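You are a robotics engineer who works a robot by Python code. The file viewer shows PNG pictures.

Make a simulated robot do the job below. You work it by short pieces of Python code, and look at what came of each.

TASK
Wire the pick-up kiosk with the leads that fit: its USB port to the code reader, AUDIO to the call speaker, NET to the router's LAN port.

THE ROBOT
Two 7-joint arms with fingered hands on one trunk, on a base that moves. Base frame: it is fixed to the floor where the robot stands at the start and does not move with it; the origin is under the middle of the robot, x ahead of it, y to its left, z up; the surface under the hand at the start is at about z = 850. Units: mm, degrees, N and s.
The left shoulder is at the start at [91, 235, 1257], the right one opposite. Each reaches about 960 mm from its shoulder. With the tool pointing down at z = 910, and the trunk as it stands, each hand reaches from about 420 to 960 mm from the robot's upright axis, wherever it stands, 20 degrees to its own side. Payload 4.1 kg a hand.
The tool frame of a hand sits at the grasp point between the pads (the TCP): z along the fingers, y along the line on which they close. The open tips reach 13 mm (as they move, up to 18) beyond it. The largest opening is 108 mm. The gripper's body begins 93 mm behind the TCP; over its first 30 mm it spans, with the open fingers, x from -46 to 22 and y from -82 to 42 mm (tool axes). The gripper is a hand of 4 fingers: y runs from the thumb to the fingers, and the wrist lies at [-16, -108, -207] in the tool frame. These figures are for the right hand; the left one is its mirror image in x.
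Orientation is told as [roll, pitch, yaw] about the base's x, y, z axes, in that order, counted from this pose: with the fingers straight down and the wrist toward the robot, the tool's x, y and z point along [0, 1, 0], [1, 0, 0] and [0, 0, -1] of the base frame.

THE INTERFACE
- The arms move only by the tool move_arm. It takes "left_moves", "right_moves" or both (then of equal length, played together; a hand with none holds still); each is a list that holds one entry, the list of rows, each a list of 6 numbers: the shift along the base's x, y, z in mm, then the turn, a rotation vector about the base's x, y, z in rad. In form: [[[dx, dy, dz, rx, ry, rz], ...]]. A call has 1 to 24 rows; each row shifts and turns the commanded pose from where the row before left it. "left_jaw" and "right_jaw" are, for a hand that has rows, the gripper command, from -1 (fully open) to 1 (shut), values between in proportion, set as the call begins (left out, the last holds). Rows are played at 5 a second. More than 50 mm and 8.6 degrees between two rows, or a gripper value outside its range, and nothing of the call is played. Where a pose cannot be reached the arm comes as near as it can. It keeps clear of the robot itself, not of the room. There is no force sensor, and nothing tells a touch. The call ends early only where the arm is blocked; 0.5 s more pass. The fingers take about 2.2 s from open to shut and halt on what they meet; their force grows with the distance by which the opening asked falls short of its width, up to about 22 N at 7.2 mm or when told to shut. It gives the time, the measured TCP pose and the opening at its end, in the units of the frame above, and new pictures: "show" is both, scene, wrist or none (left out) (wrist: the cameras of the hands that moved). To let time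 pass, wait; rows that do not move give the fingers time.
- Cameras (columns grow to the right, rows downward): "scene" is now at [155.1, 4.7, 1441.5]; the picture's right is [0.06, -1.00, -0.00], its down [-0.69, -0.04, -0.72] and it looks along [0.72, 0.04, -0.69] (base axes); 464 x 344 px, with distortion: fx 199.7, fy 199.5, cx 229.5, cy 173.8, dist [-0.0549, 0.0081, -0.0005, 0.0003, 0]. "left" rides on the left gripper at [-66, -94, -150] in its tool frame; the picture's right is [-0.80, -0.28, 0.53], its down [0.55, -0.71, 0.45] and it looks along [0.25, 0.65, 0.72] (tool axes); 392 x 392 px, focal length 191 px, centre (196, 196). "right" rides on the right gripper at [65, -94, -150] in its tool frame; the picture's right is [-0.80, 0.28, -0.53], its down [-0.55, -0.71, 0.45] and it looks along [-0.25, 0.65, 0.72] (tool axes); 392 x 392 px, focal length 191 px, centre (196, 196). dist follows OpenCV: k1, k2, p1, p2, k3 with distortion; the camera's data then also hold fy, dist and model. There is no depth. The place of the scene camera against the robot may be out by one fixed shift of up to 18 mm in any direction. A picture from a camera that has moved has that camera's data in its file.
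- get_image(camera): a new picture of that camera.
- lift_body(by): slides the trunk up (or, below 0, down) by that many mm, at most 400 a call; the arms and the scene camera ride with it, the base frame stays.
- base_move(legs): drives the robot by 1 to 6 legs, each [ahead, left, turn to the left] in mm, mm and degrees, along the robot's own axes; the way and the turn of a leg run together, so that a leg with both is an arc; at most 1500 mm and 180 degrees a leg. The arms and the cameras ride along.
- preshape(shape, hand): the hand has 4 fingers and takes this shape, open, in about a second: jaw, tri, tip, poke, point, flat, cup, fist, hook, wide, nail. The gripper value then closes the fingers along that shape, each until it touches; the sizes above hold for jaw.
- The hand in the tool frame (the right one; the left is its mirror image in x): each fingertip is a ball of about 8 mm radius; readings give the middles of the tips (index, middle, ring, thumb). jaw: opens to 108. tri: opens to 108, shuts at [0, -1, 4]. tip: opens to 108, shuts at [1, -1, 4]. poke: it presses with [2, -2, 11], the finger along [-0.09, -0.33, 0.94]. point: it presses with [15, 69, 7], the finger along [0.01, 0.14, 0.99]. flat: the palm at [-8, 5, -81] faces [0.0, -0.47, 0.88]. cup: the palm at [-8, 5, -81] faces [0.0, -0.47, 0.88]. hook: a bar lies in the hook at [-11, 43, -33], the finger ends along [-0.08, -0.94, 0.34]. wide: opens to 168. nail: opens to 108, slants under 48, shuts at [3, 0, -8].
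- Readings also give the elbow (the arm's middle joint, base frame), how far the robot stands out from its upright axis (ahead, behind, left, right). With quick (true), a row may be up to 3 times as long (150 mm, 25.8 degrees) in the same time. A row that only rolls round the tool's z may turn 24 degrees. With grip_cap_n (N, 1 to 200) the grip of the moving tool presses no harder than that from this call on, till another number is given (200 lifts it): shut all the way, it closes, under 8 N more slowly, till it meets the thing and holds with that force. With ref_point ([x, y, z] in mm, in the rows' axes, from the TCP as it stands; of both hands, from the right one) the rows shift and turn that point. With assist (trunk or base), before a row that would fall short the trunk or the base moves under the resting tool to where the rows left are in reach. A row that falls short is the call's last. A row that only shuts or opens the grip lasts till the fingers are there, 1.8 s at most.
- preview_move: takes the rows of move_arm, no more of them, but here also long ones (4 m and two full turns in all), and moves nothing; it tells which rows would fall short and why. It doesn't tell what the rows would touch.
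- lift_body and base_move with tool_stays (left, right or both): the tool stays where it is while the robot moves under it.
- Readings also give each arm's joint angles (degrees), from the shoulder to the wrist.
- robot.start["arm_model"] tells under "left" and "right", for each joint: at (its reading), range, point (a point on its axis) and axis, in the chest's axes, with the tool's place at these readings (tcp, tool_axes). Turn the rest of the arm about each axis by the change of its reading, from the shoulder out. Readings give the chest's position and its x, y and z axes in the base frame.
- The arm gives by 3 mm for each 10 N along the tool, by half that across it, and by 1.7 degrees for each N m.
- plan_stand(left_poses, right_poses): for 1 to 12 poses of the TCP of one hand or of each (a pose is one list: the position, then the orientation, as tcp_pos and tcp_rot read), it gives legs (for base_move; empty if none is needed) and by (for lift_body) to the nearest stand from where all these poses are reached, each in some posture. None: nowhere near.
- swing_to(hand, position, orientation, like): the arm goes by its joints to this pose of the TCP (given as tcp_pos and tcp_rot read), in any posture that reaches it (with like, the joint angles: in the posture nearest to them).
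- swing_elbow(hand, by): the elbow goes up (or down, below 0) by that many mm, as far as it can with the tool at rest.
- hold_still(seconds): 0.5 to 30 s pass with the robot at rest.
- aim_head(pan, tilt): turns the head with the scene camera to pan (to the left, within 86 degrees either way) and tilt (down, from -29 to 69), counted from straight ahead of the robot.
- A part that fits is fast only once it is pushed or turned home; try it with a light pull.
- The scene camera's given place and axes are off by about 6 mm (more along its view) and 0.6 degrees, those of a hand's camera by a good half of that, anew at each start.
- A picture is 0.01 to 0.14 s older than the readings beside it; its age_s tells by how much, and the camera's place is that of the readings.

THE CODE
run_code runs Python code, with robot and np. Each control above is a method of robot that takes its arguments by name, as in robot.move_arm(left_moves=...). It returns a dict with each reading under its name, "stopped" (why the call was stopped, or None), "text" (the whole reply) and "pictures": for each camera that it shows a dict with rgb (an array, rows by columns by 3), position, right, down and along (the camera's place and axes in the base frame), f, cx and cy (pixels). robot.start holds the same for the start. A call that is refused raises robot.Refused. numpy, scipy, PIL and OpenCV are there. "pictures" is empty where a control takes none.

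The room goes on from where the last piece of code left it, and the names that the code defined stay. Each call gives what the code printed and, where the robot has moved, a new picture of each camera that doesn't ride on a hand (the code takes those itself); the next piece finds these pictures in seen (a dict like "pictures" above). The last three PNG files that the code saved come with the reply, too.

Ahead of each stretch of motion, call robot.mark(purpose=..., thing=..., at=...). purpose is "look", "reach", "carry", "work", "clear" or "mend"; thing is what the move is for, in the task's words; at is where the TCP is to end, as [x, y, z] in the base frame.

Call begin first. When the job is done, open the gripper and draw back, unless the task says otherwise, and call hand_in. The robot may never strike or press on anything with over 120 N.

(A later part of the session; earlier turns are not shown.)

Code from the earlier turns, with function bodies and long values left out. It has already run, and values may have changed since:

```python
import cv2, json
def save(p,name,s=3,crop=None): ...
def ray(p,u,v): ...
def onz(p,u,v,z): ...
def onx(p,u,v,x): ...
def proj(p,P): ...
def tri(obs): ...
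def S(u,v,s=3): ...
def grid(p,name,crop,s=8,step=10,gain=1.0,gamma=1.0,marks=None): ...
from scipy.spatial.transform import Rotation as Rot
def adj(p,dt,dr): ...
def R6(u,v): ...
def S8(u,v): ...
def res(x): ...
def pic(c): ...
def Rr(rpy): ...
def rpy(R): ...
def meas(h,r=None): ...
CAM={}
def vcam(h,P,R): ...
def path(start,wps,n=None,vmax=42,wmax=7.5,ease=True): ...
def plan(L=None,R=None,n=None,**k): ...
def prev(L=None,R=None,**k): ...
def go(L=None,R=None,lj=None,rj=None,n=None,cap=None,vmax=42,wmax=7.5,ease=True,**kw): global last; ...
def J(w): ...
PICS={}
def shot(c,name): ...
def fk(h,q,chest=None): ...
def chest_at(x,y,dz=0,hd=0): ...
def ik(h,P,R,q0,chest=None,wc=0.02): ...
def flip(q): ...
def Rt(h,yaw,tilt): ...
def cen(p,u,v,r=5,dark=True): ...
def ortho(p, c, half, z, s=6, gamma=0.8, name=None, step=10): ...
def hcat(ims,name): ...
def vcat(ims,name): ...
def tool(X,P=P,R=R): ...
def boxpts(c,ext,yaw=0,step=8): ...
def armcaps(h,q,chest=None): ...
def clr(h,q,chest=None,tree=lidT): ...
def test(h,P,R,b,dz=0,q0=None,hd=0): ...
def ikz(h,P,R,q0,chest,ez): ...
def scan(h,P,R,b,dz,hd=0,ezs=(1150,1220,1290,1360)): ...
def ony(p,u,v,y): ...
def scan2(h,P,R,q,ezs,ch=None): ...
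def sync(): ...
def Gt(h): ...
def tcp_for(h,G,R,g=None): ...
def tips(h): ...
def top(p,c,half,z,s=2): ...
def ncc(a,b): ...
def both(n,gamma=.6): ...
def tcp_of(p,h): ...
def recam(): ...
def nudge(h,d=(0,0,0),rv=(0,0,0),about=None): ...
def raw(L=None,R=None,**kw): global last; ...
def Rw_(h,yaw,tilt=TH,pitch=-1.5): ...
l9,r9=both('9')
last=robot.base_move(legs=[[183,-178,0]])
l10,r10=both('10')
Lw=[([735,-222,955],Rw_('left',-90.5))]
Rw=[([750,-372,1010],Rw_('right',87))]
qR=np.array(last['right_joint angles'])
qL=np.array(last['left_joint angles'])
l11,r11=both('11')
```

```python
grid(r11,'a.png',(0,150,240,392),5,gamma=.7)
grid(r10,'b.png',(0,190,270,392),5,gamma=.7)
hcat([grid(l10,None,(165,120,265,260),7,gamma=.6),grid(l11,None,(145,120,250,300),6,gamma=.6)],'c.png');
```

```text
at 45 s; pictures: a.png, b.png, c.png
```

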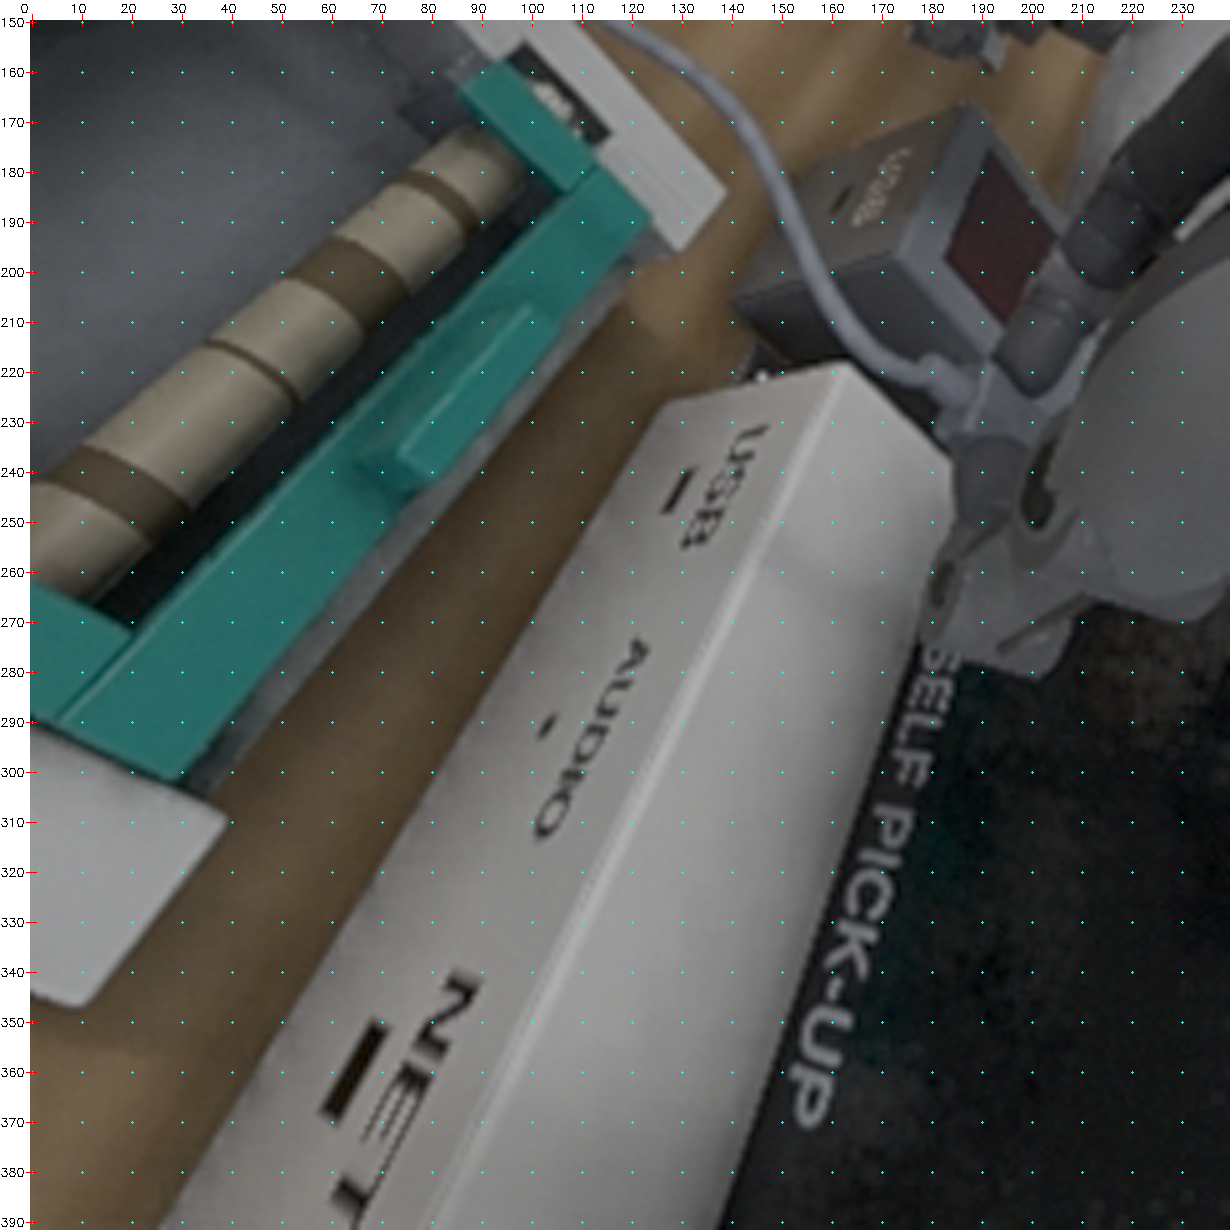

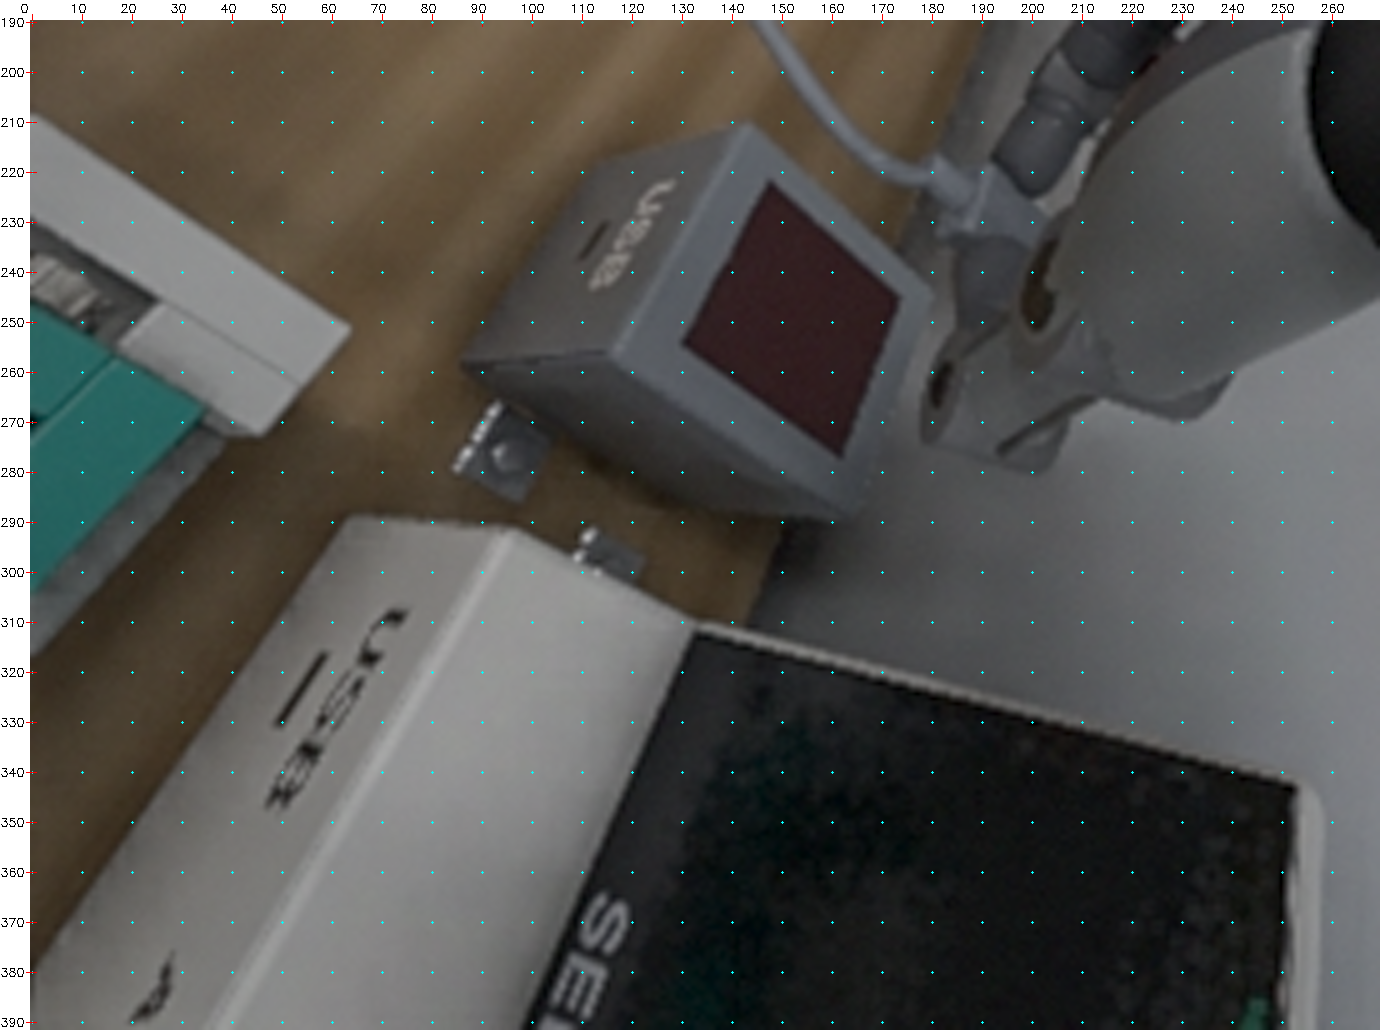

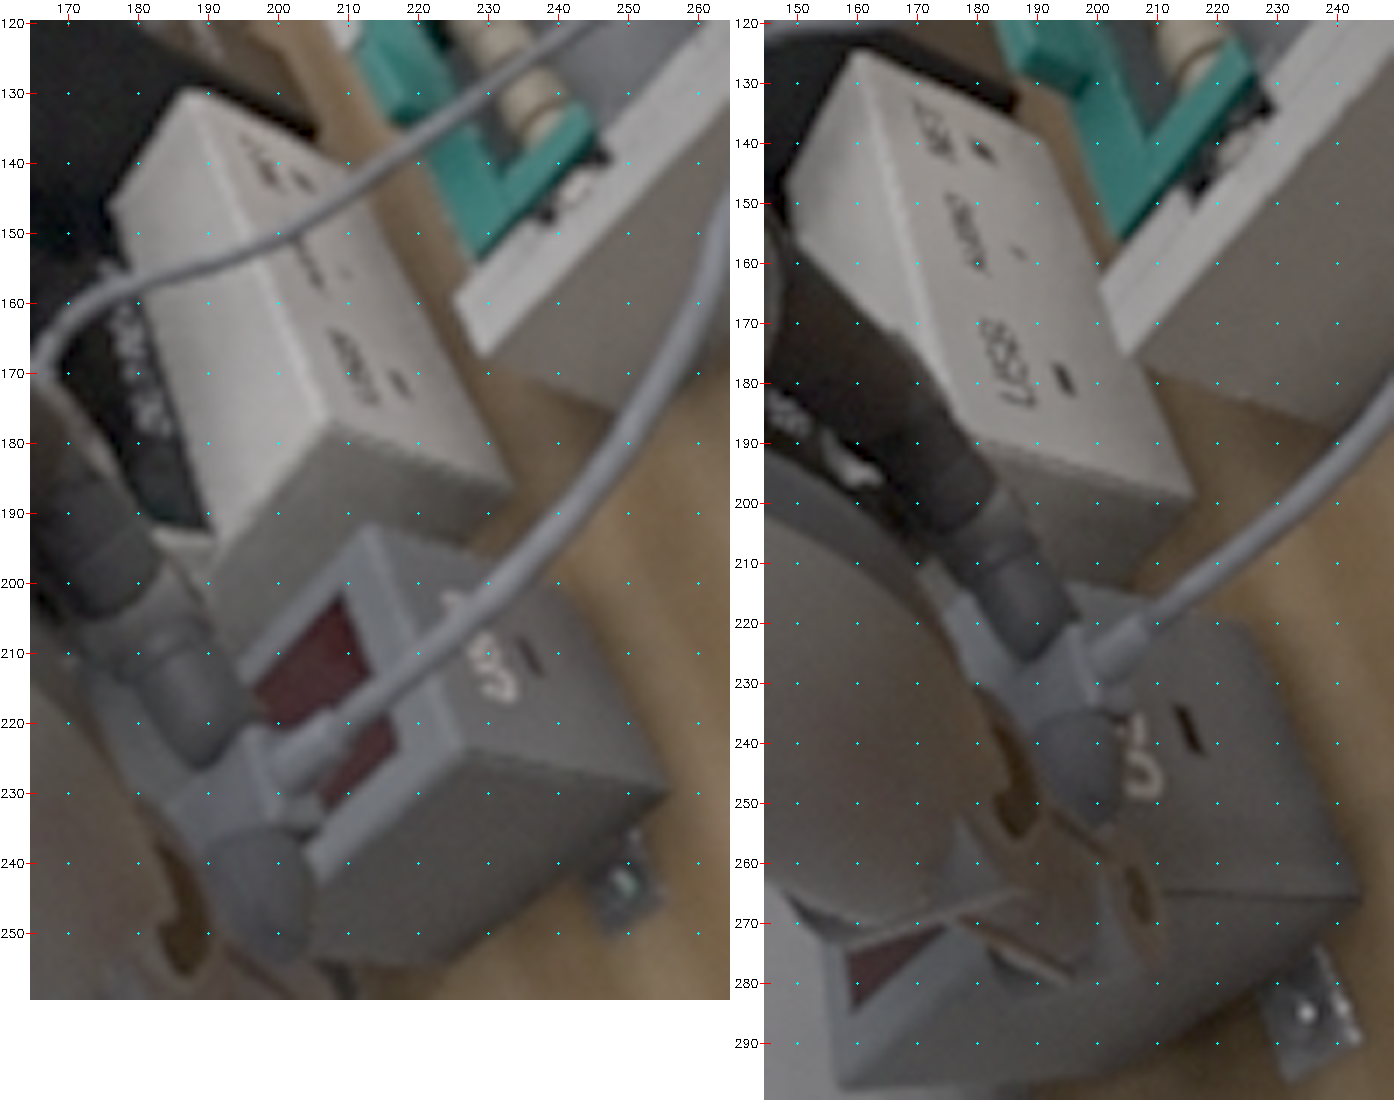

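```python
from scipy.sparse import lil_matrix
PICS['r0']['cam']='right';PICS['l0']['cam']='left'
for n in('r0','l0'): PICS[n]['state']={h:meas(h,robot.start) for h in('left','right')}
recam()
OBS={}
def add(n,**k):
    for p,uv in k.items(): OBS.setdefault(n,{})[p]=(float(uv[0]),float(uv[1]),uv[2] if len(uv)>2 else .5)
P_=PICS
def cs(pn,u,v,r=5,s=.25,dark=True): return (*cen(P_[pn],u,v,r,dark),s)
r1=P_['r1']
add('kUSB',k1=cs('k1',65.5,132.7,6),k0=cs('k0',128.3,211,4),r0=cs('r0',*R6(359,446),3),r1=cs('r1',88.5,157.5,6),r11=cs('r11',129.3,244,7),r10=cs('r10',54,323.5,10),l10=cs('l10',217.2,171.3,4),l11=cs('l11',194.5,179.3,5))
add('kAUD',k1=cs('k1',100.2,157,3),k0=cs('k0',148.7,224.4,2),r1=cs('r1',119.5,179.5,3),r11=cs('r11',103,291,4),l11=cs('l11',186.7,158,2))
add('kNET',k1=cs('k1',132.3,179.3,6),k0=cs('k0',168,237,3),r1=cs('r1',147.8,199,6),r11=cs('r11',64.3,359.7,13),l10=cs('l10',203.3,142.3,2),l11=cs('l11',180.8,141.6,4))
add('rUSB',k0=cs('k0',86,183.8,4),r0=cs('r0',*R6(173,313),3),r1=cs('r1',22,111,6),r2=cs('r2',198.5,175,4),r10=cs('r10',112.3,234,6),r11=cs('r11',162.3,185.3,4),l10=cs('l10',236,210.3,4),l11=cs('l11',215.3,238,6))
add('winNL',k0=(82.8,161.8),r10=(147.5,221.3),r11=(192.3,175.3),l10=(217.5,223),r0=R6(176,207))
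add('winNR',k0=(104.3,176.2),r10=(129.8,254),r11=(182.5,197),l10=(209,201),k1=(16,62.3),r0=R6(267,275))
add('winFL',k0=(101.7,146.7),r10=(173.8,245),l11=(159,285),r0=R6(238,136))
add('winFR',k0=(120.5,160.3),r10=(162,277.3),k1=(54.7,53.3),r0=R6(321,198))
add('prFarLL',k0=(97.3,206.7),r0=R6(254,420),r10=(64,251),r11=(139.3,183.6),l10=(229,167.8),l11=(205.3,175.5))
add('prFarLR',k0=(107,213.3),r10=(46,273.3),r11=(129.5,196.2),l10=(224.7,159.3),l11=(200.3,163.8))
add('prFarRR',k0=(162.3,253),k1=(114.5,192.3),r11=(11,347.5))
add('prFarRL',k0=(154.3,247),k1=(100,181.6),r11=(39.7,309.3))
add('scrBL',k0=(135,179),k1=(74.5,80.7),r0=R6(393,292),r10=(132.3,311.5),l10=(190.3,192.6))
add('kBotL',k0=(113,208.8,.8),k1=(45.5,134.5,.8),r10=(63,288.3,.8),r11=(126.3,225.7,.8),l10=(233.7,186.8,.8),l11=(216.3,198.7,.8))
def tcpmeas(p):
    h=p['cam'];P1,R1=tcp_of(p,h);P2,R2=p['state'][h]
    return (P1+P2)/2,Rot.from_matrix(np.array([R1,R2])).mean().as_matrix()
HE={h:np.zeros(6) for h in('left','right')};DP={};XW={}
def camfrom(h,P,R,he):
    t,A=CAM[h];B=R@Rot.from_rotvec(he[3:]).as_matrix()@A
    return dict(position=P+R@(t+he[:3]),right=B[:,0],down=B[:,1],along=B[:,2],f=190.7,cx=CX[0],cy=CX[1])
CX=[195.5,195.5]
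def tcp_est(n,dp=None):
    p=PICS[n];P,R=p.setdefault('tm',tcpmeas(p));dp=DP.get(n,np.zeros(6)) if dp is None else dp
    return P+dp[:3],Rot.from_rotvec(dp[3:]).as_matrix()@R
def C_(n):
    p=PICS[n];q=camfrom(p['cam'],*tcp_est(n),HE[p['cam']]);q['rgb']=p['rgb'];return q
SP,SR=0.7,np.radians(.07)
def ba(verbose=True,loose=('l1','r1')):
    names=[n for n in OBS if len(OBS[n])>=2];pics=sorted({p for n in names for p in OBS[n]})
    for n in names:
        if n not in XW: XW[n]=tri([(C_(p),*o[:2]) for p,o in OBS[n].items()])[0]
    per={p:[(i,*OBS[n][p]) for i,n in enumerate(names) if p in OBS[n]] for p in pics}
    per={p:np.array(v) for p,v in per.items()}
    x0=np.r_[HE['left'],HE['right'],np.concatenate([DP.get(p,np.zeros(6)) for p in pics]),np.concatenate([XW[n] for n in names])]
    o=12+6*len(pics)
    def f(x):
        X=x[o:].reshape(-1,3);r=[]
        for j,p in enumerate(pics):
            h=PICS[p]['cam'];he=x[0:6] if h=='left' else x[6:12];dp=x[12+6*j:18+6*j];a=per[p]
            e=(proj(camfrom(h,*tcp_est(p,dp),he),X[a[:,0].astype(int)])-a[:,1:3])/a[:,3:4]
            e=np.sign(e)*np.sqrt(2*4*(np.sqrt(1+e*e/4)-1)+1e-18)
            k=3 if p in loose else 1
            r+=[e.ravel(),dp[:3]/SP/k,dp[3:]/SR/k]
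        r+=[x[0:3]/2.5,x[3:6]/.005,x[6:9]/2.5,x[9:12]/.005]
        return np.concatenate(r)
    m=len(f(x0));S=lil_matrix((m,len(x0)),dtype=int);i=0
    for j,p in enumerate(pics):
        a=per[p];hi=0 if PICS[p]['cam']=='left' else 6
        for row in a:
            S[i:i+2,hi:hi+6]=1;S[i:i+2,12+6*j:18+6*j]=1;S[i:i+2,o+3*int(row[0]):o+3*int(row[0])+3]=1;i+=2
        S[i:i+6,12+6*j:18+6*j]=1;i+=6
    S[i:,:12]=1
    from scipy.optimize._numdiff import approx_derivative,group_columns
    gr=group_columns(S);x=x0.copy()
    for it in range(25):
        Jm=approx_derivative(f,x,method='2-point',abs_step=1e-6,sparsity=(S,gr)).toarray();r=f(x)
        Hh=Jm.T@Jm;dx=-np.linalg.solve(Hh+1e-9*np.eye(len(x)),Jm.T@r);st=1
        while (f(x+st*dx)**2).sum()>(r**2).sum() and st>1e-3: st/=2
        x=x+st*dx
        if np.abs(st*dx).max()<2e-3:break
    cov=np.linalg.inv(Hh);sd=np.sqrt(np.diag(cov))
    HE['left']=x[:6];HE['right']=x[6:12]
    for j,p in enumerate(pics):DP[p]=x[12+6*j:18+6*j]
    global SD;SD={}
    for i,n in enumerate(names):XW[n]=x[o+3*i:o+3*i+3];SD[n]=sd[o+3*i:o+3*i+3]
    if verbose:
        print('cost',(f(x)**2).sum().round(1),'dof',m-len(x))
        for h,i in(('left',0),('right',6)):print(h,HE[h][:3].round(2).tolist(),np.degrees(HE[h][3:]).round(2).tolist(),'sd',sd[i:i+3].round(2).tolist(),np.degrees(sd[i+3:i+6]).round(2).tolist())
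    return pics,names
def report(names,th=2.5):
    for n in names:
        bad={p:(proj(C_(p),XW[n])[0]-o[:2]).round(1).tolist() for p,o in OBS[n].items() if np.abs(proj(C_(p),XW[n])[0]-o[:2]).max()>th*o[2]}
        print(n,XW[n],SD[n],len(OBS[n]),bad)
pics,names=ba();report(names)
for p in pics:print(p,DP[p][:3],np.degrees(DP[p][3:]).round(2).tolist())
```

```text
left [-66.26, -93.25, -151.1] 10
right [64.94, -94.61, -150.6] 13
cost 33.4 dof 106
left [0.1, 0.58, 0.43] [-0.15, -0.09, 0.08] sd [1.3, 1.39, 1.82] [0.21, 0.22, 0.17]
right [-2.17, -0.46, 1.2] [0.16, 0.29, -0.03] sd [1.07, 1.06, 1.73] [0.14, 0.13, 0.15]
kUSB [ 763.  -370.   889.9] [0.8 0.8 1.7] 8 {}
kAUD [ 760.3 -431.9  890. ] [1.  0.8 1.8] 5 {}
kNET [ 757.5 -493.8  890. ] [1.1 0.8 1.9] 6 {}
rUSB [ 768.4 -251.9  889.9] [0.6 0.8 1.7] 8 {}
winNL [ 786.4 -226.   936.6] [0.9 1.  1.8] 5 {}
winNR [ 784.9 -280.   934.9] [0.9 0.9 1.8] 6 {}
winFL [ 853.5 -228.5  935.5] [1.3 1.1 1.9] 4 {}
winFR [ 852.  -282.9  934.5] [1.6 1.2 2.2] 4 {}
prFarLL [ 716.7 -310.   923.3] [0.7 0.8 1.7] 6 {}
prFarLR [ 714.9 -334.7  923.7] [0.8 0.8 1.7] 5 {}
prFarRR [ 699.  -488.8  922.7] [1.4 0.9 3. ] 3 {}
prFarRL [ 700.6 -464.8  923.4] [1.4 0.8 3. ] 3 {}
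scrBL [ 821.2 -338.3  939. ] [1.1 1.  1.9] 5 {}
kBotL [ 764.7 -334.2  853. ] [1.  0.9 2.1] 6 {}
k0 [0.2 0.4 0. ] [0.02, -0.01, 0.01]
k1 [-0.2 -0.4  0.4] [0.01, -0.01, 0.01]
l10 [0.1 0.  0.1] [-0.01, -0.01, 0.0]
l11 [-0.  -0.1 -0.1] [0.01, 0.01, -0.01]
r0 [-0.2  0.  -0.2] [-0.01, 0.02, 0.01]
r1 [0.2 0.3 0.1] [0.03, -0.01, -0.03]
r10 [-0.2 -0.1  0.5] [0.01, 0.0, -0.02]
r11 [ 0.3  0.3 -0.7] [-0.01, -0.0, 0.01]
r2 [-0.  -0.2  0.1] [-0.0, -0.0, -0.01]
at 45 s; pictures: none, as the robot has not moved
```

```python
# hand mask per camera (generous)
MASK={}
m=np.zeros((392,392),np.uint8);cv2.fillPoly(m,[np.array([(392,176),(272,134),(243,136),(218,160),(192,186),(188,215),(170,215),(160,290),(163,322),(215,322),(245,292),(286,258),(330,318),(392,385)])],1)
MASK['right']=m;MASK['left']=np.roll(m[:,::-1],2,0).copy()
def plane(o,ex,ey):
    ex=np.array(ex,float);ex/=np.linalg.norm(ex);ey=np.array(ey,float);ey-=ex*(ey@ex);ey/=np.linalg.norm(ey);return np.array(o,float),ex,ey
def gray(n):
    p=PICS[n]
    if 'g' not in p: p['g']=p['rgb'].astype(np.float32).mean(2)
    return p['g']
def patch(n,X,ex,ey,hx,hy,s,c=None):
    c=c or C_(n);a=np.arange(-hx,hx+1e-6,s);b=np.arange(-hy,hy+1e-6,s);A,B=np.meshgrid(a,b)
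    Pw=X+A.reshape(-1,1)*ex+B.reshape(-1,1)*ey
    if ((Pw-c['position'])@c['along']).min()<30:return None
    uv=proj(c,Pw).astype(np.float32)
    if uv.min()<1 or uv.max()>390:return None
    if MASK[PICS[n]['cam']][uv[:,1].astype(int),uv[:,0].astype(int)].any():return None
    return cv2.remap(gray(n),uv[:,0].reshape(A.shape),uv[:,1].reshape(A.shape),cv2.INTER_CUBIC)
def jac(c,X,ex,ey):
    u=proj(c,[X,X+ex,X+ey]);return np.c_[u[1]-u[0],u[2]-u[0]]
def blur(im,Jm,s,sig=.75):
    Cv=np.linalg.inv(Jm.T@Jm)*sig**2/s**2+np.eye(2)*.05;k=int(min(25,np.ceil(2.5*np.sqrt(Cv.diagonal().max()))))
    yy,xx=np.mgrid[-k:k+1,-k:k+1];d=np.stack([xx,yy],-1);K_=np.exp(-.5*np.einsum('...i,ij,...j',d,np.linalg.inv(Cv),d));return cv2.filter2D(im,-1,(K_/K_.sum()).astype(np.float32),borderType=cv2.BORDER_REFLECT)
FEAT={}
def track(name,X,ex,ey,hx,hy,pics,srch=4,s=.4,minn=.9,ref=None,minres=.13):
    nrm=np.cross(ex,ey);cand=[]
    for n in pics:
        c=C_(n)
        if (c['position']-X)@nrm<=0:continue
        pa=patch(n,X,ex,ey,hx+srch,hy+srch,s,c)
        if pa is None:continue
        Jm=jac(c,X,ex,ey);sv=np.linalg.svd(Jm)[1]
        if sv[1]<minres:continue
        cand.append((sv[1]*sv[0]**.5,n,pa,Jm,c))
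    if len(cand)<2:return 0
    cand.sort(key=lambda t:-t[0]);k=int(round(srch/s));best=None
    for rf in (cand[:3] if ref is None else [c for c in cand if c[1]==ref]):
        obs={rf[1]:(*proj(rf[4],X)[0],.2)}
        for cd in cand:
            if cd is rf:continue
            a=blur(rf[2],cd[3],s)[k:-k,k:-k];b=blur(cd[2],rf[3],s)
            r=cv2.matchTemplate(b,a,cv2.TM_CCOEFF_NORMED);j,i=np.unravel_index(r.argmax(),r.shape)
            if r.max()<minn or min(i,j)<1 or i>r.shape[1]-2 or j>r.shape[0]-2:continue
            g=np.array([r[j,i+1]-r[j,i-1],r[j+1,i]-r[j-1,i]])/2;xy=(r[j+1,i+1]+r[j-1,i-1]-r[j+1,i-1]-r[j-1,i+1])/4
            Hh=np.array([[r[j,i+1]-2*r[j,i]+r[j,i-1],xy],[xy,r[j+1,i]-2*r[j,i]+r[j-1,i]]])
            if np.linalg.eigvalsh(Hh).max()>-1e-4:continue
            d=-np.linalg.solve(Hh,g)
            if np.abs(d).max()>1.5:continue
            sh=(np.array([i,j])+d-k)*s
            obs[cd[1]]=(*proj(cd[4],X+sh[0]*ex+sh[1]*ey)[0],.25)
        if best is None or len(obs)>len(best):best=obs
    if best and len(best)>=2:
        OBS[name]=best;XW[name]=X.copy();FEAT[name]=(ex,ey,hx,hy);return len(best)
    return 0
def rect(n,pl_,hx,hy,s=4,gamma=.7,c=None):
    o,ex,ey=pl_;c=c or C_(n);a=np.arange(-hx,hx,1/s);b=np.arange(hy,-hy,-1/s);A,B=np.meshgrid(a,b)
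    uv=proj(c,o+A.reshape(-1,1)*ex+B.reshape(-1,1)*ey).astype(np.float32)
    im=cv2.remap(c['rgb'],uv[:,0].reshape(A.shape),uv[:,1].reshape(A.shape),cv2.INTER_CUBIC);im=((im/255.)**gamma*255).astype(np.uint8)
    cv2.drawMarker(im,(int(hx*s),int(hy*s)),(255,0,255),cv2.MARKER_CROSS,7,1);cv2.putText(im,n,(3,12),0,.45,(255,255,0),1);return im
KF=plane(XW['kAUD'],XW['kNET']-XW['kUSB'],[0,0,1])
RF=plane(XW['rUSB'],(XW['winNR']+XW['winFR']-XW['winNL']-XW['winFL'])*[1,1,0],[0,0,1])
print(KF[1].round(3).tolist(),RF[1].round(3).tolist(),np.degrees(np.arctan2(*(XW['winFL']+XW['winFR']-XW['winNL']-XW['winNR'])[[1,0]])))
vcat([rect(n,KF,100,32,5) for n in('k1','r11','r1','l11')],'a.png')
hcat([rect(n,RF,32,40,5) for n in('r1','r2','r10','l10','l11')],'b.png')
hcat([grid(PICS['l0'],None,(170,110,330,280),4,gamma=.8),grid(PICS['l2'],None,(60,0,280,220),3.5,gamma=.8)],'c.png');
```

```text
[-0.045, -0.999, 0.001] [-0.027, -1.0, -0.0] -2.3218229229804934
at 45 s; pictures: a.png, b.png, c.png
```

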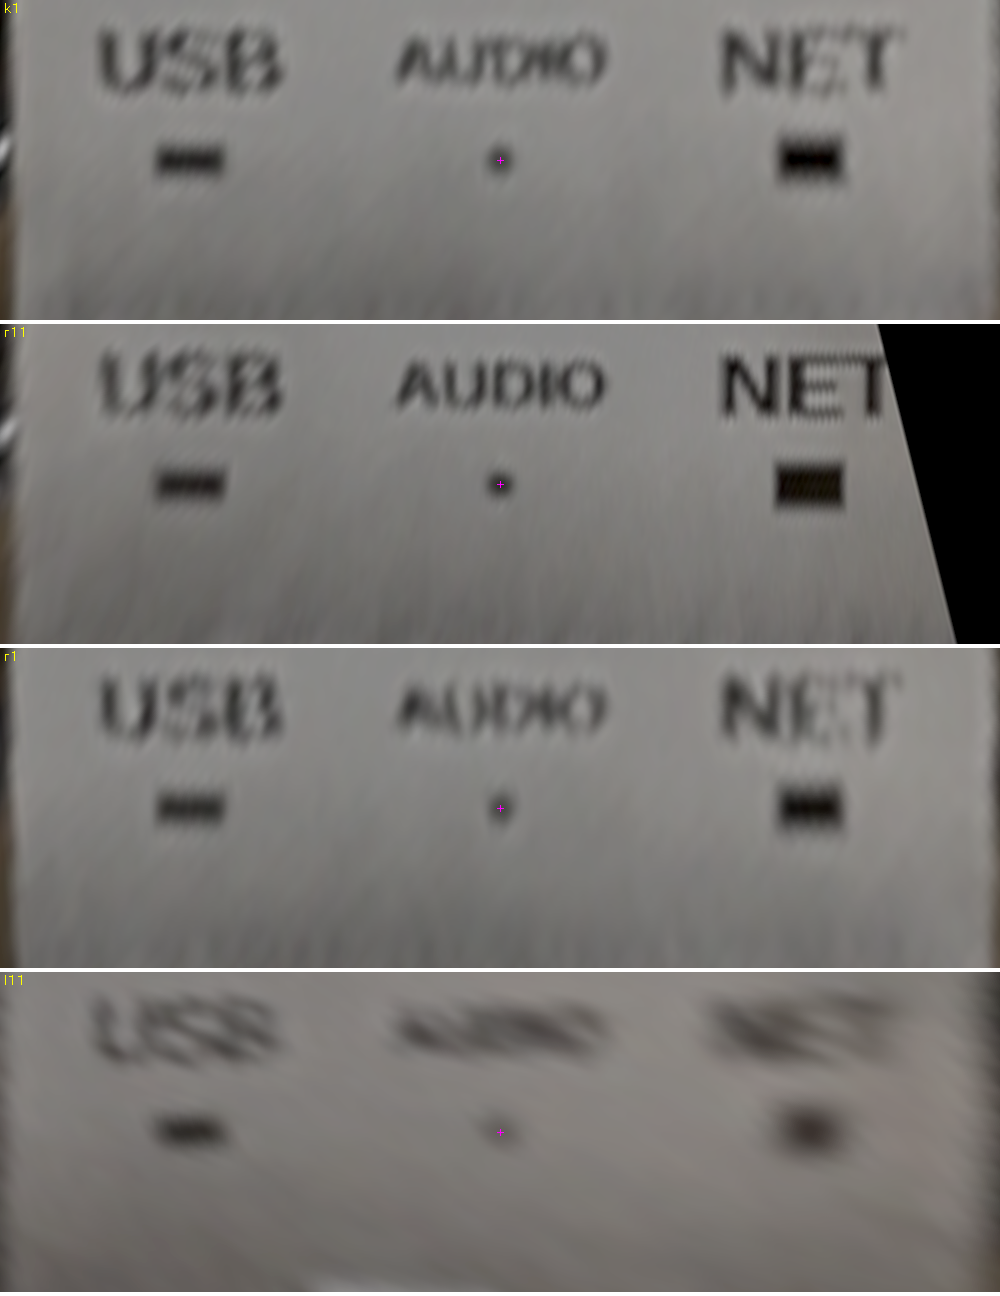

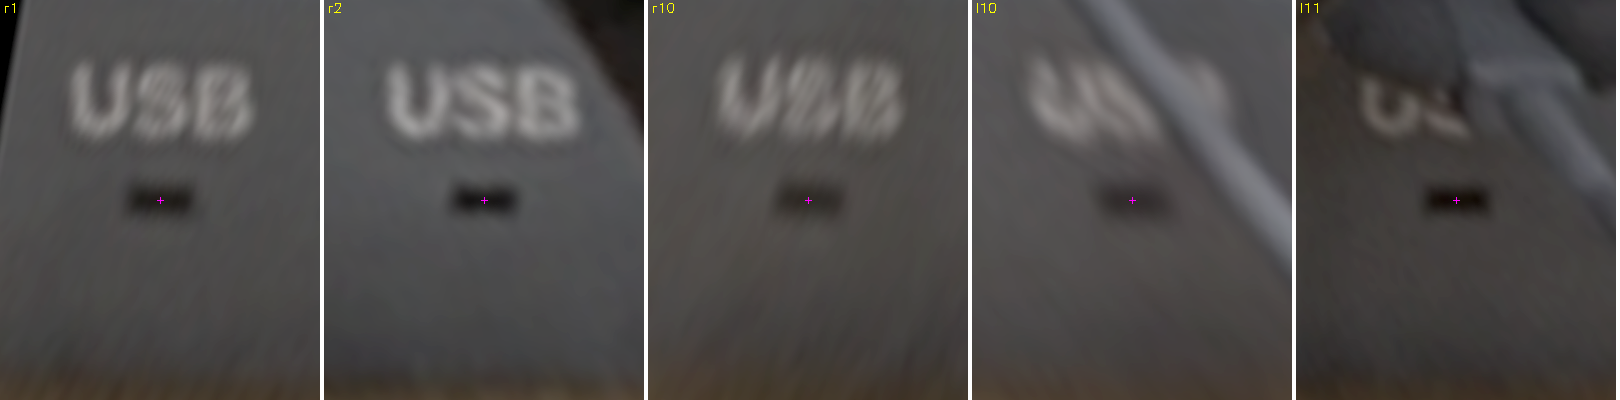

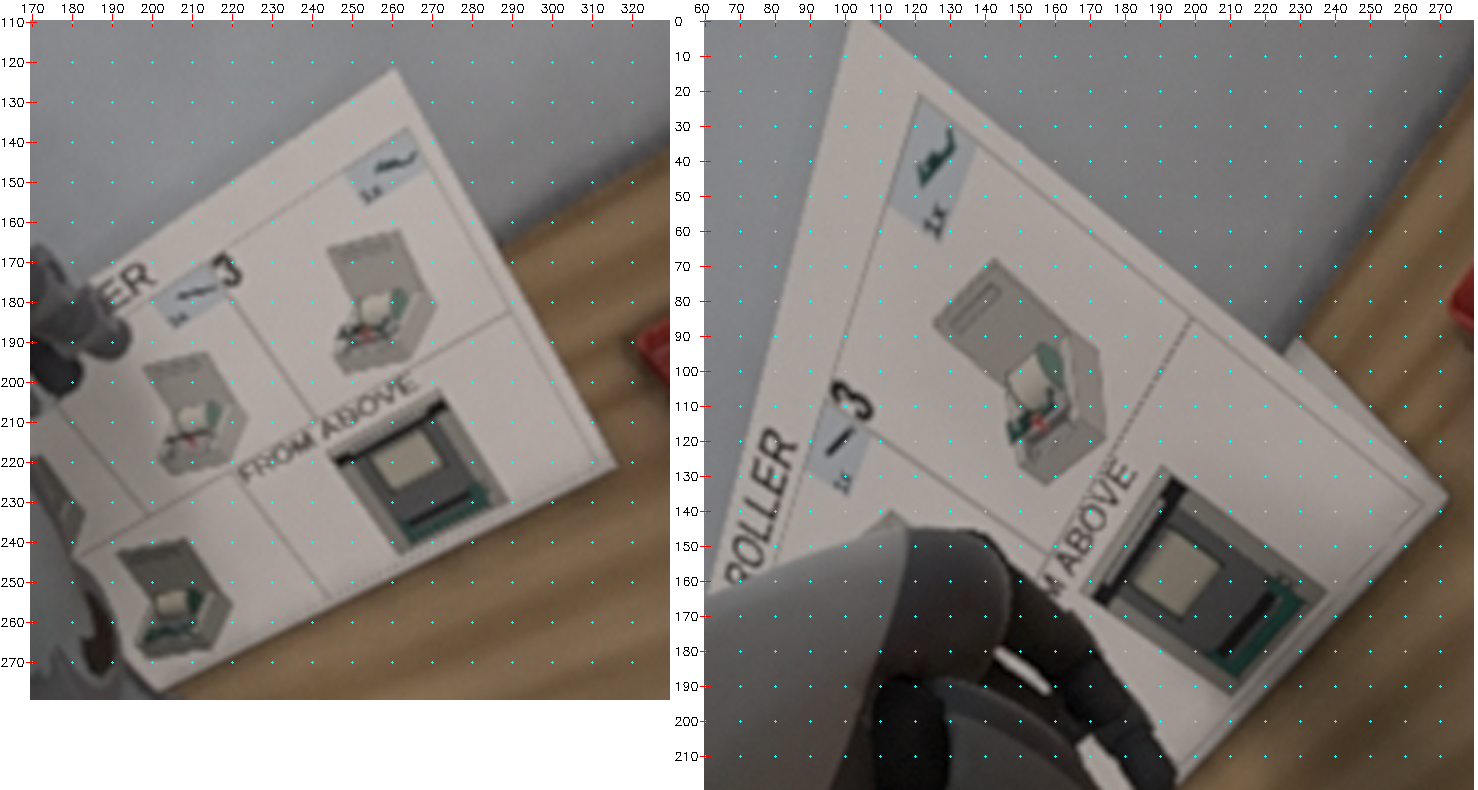

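```python
def handpics(): return [n for n,p in PICS.items() if p.get('cam') in('left','right')]
A1=tri([(C_('l0'),316.5,221.3),(C_('l2'),272.3,135.5)]);A2=tri([(C_('l0'),263.8,135.8),(C_('l2'),121,20.5)]);A3=tri([(C_('l0'),263.7,243),(C_('l2'),210,193.5)]);print(A1,A2,A3)
nrm=np.cross(A1[0]-A3[0],A2[0]-A1[0]);exp_=np.cross([0,0,1],nrm);exp_*=-np.sign(exp_[1])
PO=plane(A1[0],exp_,A2[0]-A1[0]);print(PO)
def track_poster():
    c=C_('l0');o,ex,ey=PO;a=np.arange(-420,0,1.);b=np.arange(0,260,1.);A,B=np.meshgrid(a,b)
    uv=proj(c,o+A.reshape(-1,1)*ex+B.reshape(-1,1)*ey).astype(np.float32)
    im=cv2.remap(gray('l0'),uv[:,0].reshape(A.shape),uv[:,1].reshape(A.shape),cv2.INTER_CUBIC)
    pts=cv2.goodFeaturesToTrack(im,45,.02,20,blockSize=11)[:,0];cnt=[]
    for i,(u,v) in enumerate(pts):
        n=f'po{i}';X=XW.get(n,o+a[int(u)]*ex+b[int(v)]*ey)
        cnt.append(track(n,X,ex,ey,12,12,handpics(),srch=6,s=.7,minn=.93,minres=.18))
    return cnt
print(track_poster())
def track_dev():
    o,ex,ey=KF;pp=handpics()
    for n,a,b,hx,hy in[('kLabU',-62,20,21,9),('kLabA',0,20,23,9),('kLabN',58,20,17,9)]:
        print(n,track(n,XW.get(n,o+a*ex+b*ey),ex,ey,hx,hy,pp,srch=3,minn=.85),end='; ')
    o,ex,ey=RF
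    print(track('rLab',XW.get('rLab',o+20*ey),ex,ey,21,9,pp,srch=3,minn=.85),end='; ')
    ex,ey=np.array([0,-1.,0]),np.array([1.,0,0])
    for n in('winNL','winNR','winFL','winFR'): print(n,track(n+'p',XW.get(n+'p',XW[n]),ex,ey,6,6,pp,srch=2.4,minn=.95),end='; ')
    for n in('prFarLL','prFarLR','prFarRR','prFarRL'): print(n,track(n+'p',XW.get(n+'p',XW[n]),ex,ey,5,5,pp,srch=2.4,minn=.96),end='; ')
    ex=KF[1];ey=np.array([.27,-.012,.963]);ey-=ex*(ey@ex)
    for i,a in enumerate((68,95,122,145)):
        print('scr',track(f'scrT{i}',XW.get(f'scrT{i}',XW['scrBL']+a*ex+11*ey),ex,ey,12,7,pp,srch=4,minn=.85),end='; ')
track_dev()
pics,names=ba();report([n for n in names if not n.startswith('po')],3)
```

```text
(array([723.7,  69.1, 858.8]), [0.1, 0.1]) (array([ 861.6,   72.5, 1090. ]), [0.2, 0.2]) (array([733.4, 214.9, 873. ]), [2.3, 2.3])
(array([723.7,  69.1, 858.8]), array([-0., -1.,  0.]), array([ 0.5, -0. ,  0.9]))
[5, 9, 2, 5, 9, 4, 2, 5, 8, 0, 2, 4, 5, 0, 7, 9, 0, 2, 0, 0, 0, 8, 0, 2, 3, 0, 3, 5, 2, 0, 8, 2, 0, 5, 9, 9, 0, 0, 6, 9, 2, 0, 0, 0, 2]
kLabU 6; kLabA 5; kLabN 3; 5; winNL 5; winNR 7; winFL 5; winFR 4; prFarLL 7; prFarLR 5; prFarRR 2; prFarRL 5; scr 3; scr 3; scr 4; scr 3; cost 98.9 dof 418
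left [-0.29, 1.27, 1.24] [-0.11, 0.08, 0.11] sd [0.83, 0.81, 1.46] [0.12, 0.09, 0.12]
right [-2.63, 0.41, 0.79] [0.29, 0.39, 0.0] sd [0.77, 0.77, 1.37] [0.1, 0.08, 0.12]
kUSB [ 763.1 -369.8  889.7] [0.6 0.6 1.3] 8 {}
kAUD [ 760.6 -431.6  889.6] [0.8 0.7 1.4] 5 {}
kNET [ 757.7 -493.7  889.5] [0.9 0.7 1.4] 6 {}
rUSB [ 768.4 -251.9  890. ] [0.5 0.6 1.3] 8 {}
winNL [ 786.4 -225.9  936.8] [0.8 0.8 1.5] 5 {}
winNR [ 785.  -279.9  934.9] [0.8 0.8 1.4] 6 {}
winFL [ 853.2 -228.6  935.7] [1.2 0.8 1.5] 4 {}
winFR [ 852.4 -282.7  934.1] [1.5 1.1 1.9] 4 {}
prFarLL [ 716.8 -309.6  923.3] [0.6 0.6 1.4] 6 {}
prFarLR [ 715.  -334.3  923.6] [0.6 0.6 1.4] 5 {}
prFarRR [ 699.3 -488.5  922.1] [1.2 0.8 2.7] 3 {}
prFarRL [ 701.  -464.5  922.7] [1.2 0.7 2.7] 3 {}
scrBL [ 821.4 -338.2  938.8] [1.  0.8 1.5] 5 {}
kBotL [ 764.7 -334.   852.9] [1.  0.8 1.8] 6 {}
kLabU [ 763.6 -369.7  908.7] [0.7 0.6 1.3] 6 {}
kLabA [ 760.7 -431.5  909.6] [0.8 0.7 1.3] 5 {}
kLabN [ 757.9 -489.7  909.7] [0.9 0.8 1.4] 3 {}
rLab [ 769.3 -251.1  908.7] [0.7 0.7 1.5] 5 {}
winNLp [ 786.8 -225.1  935.8] [0.6 0.7 1.3] 5 {}
winNRp [ 784.9 -279.7  935.2] [0.6 0.6 1.3] 7 {}
winFLp [ 853.5 -228.8  935.6] [0.7 0.8 1.4] 5 {}
winFRp [ 851.6 -283.3  934.6] [1.  0.9 1.5] 4 {}
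prFarLLp [ 716.7 -309.6  923.3] [0.5 0.6 1.3] 7 {}
prFarLRp [ 714.7 -334.3  924.2] [0.6 0.6 1.3] 5 {}
prFarRRp [ 701.3 -488.2  918.7] [1.7 0.7 3. ] 2 {}
prFarRLp [ 700.7 -464.4  923.5] [0.7 0.7 1.4] 5 {}
scrT0 [ 820.9 -406.5  949.7] [1.3 0.8 1.6] 3 {}
scrT1 [ 820.3 -433.3  949.2] [1.5 0.8 1.7] 3 {}
scrT2 [ 819.2 -460.   949.5] [1.6 0.7 1.8] 4 {}
scrT3 [ 818.5 -483.3  948.7] [1.1 0.8 1.4] 3 {}
at 45 s; pictures: none, as the robot has not moved
```

```python
# plug frame: origin at centre of body's front face, x toward the nose, z up
MOD={'usb':dict(L=27,W=15.5,H=9,nl=8,nw=12,nh=4.5,rl=10,rr=3.2)}
def boxedges(x0,x1,w,h):
    c=np.array([[x,y,z] for x in(x0,x1) for y in(-w/2,w/2) for z in(-h/2,h/2)])
    return [(c[i],c[j]) for i in range(8) for j in range(i+1,8) if bin(i^j).count('1')==1]
def circ(x,r,n=16):
    a=np.linspace(0,2*np.pi,n+1);p=np.c_[np.full(n+1,x),r*np.cos(a),r*np.sin(a)];return list(zip(p[:-1],p[1:]))
def cyl(x0,x1,r,view):
    n=np.cross([1,0,0],view);n/=np.linalg.norm(n)
    return circ(x0,r)+circ(x1,r)+[(np.array([x0,0,0])+s*r*n,np.array([x1,0,0])+s*r*n) for s in(1,-1)]
def edges(m,view):
    if 'R' in m: E=cyl(-m['L'],0,m['R'],view)+cyl(0,m['nl'],m['nr'],view)
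    else: E=boxedges(-m['L'],0,m['W'],m['H'])+boxedges(0,m['nl'],m['nw'],m['nh'])
    return E+cyl(-m['L']-m['rl'],-m['L'],m['rr'],view)
def over(n,m,P,R,half=24,s=14,gamma=.6,draw=True,c=None,ctr=None,gain=None):
    c=c or C_(n);u=proj(c,P+R@np.array([-12,0,0]) if ctr is None else ctr)[0].round().astype(int)
    crop=(max(0,u[0]-half),max(0,u[1]-half),min(392,u[0]+half),min(392,u[1]+half))
    g=gain or min(2.5,230/np.percentile(c['rgb'][crop[1]:crop[3],crop[0]:crop[2]],98))
    im=grid(c,None,crop,s,5,gain=g,gamma=gamma+.3)
    if draw:
        im2=im.copy()
        for a,b in edges(m,R.T@(P-c['position'])):
            uv=proj(c,[P+R@a,P+R@b]);uv=((uv-crop[:2]+.5)*s-.5+[30,20])
            cv2.line(im2,tuple((uv[0]*16).astype(int)),tuple((uv[1]*16).astype(int)),(0,255,0),1,cv2.LINE_AA,4)
        im=cv2.addWeighted(im,.4,im2,.6,0)
    cv2.putText(im,n,(34,34),0,.5,(255,255,0),1);return im
def Rz(a): return Rot.from_euler('z',a,degrees=True).as_matrix()
m=MOD['usb']
Pg=np.array([569.,-217,856.5]);Rg=Rz(-91.6)
a=hcat([over(n,m,Pg,Rg,22,11) for n in('r2','r3','r4')],None)
Pg2=np.array([584.8,190.5,856.5]);Rg2=Rz(87.7)
b=hcat([over(n,m,Pg2,Rg2,22,11) for n in('l2','l3','l4')],None)
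vcat([a,b],'a.png');
```

```text
at 45 s; pictures: a.png
```

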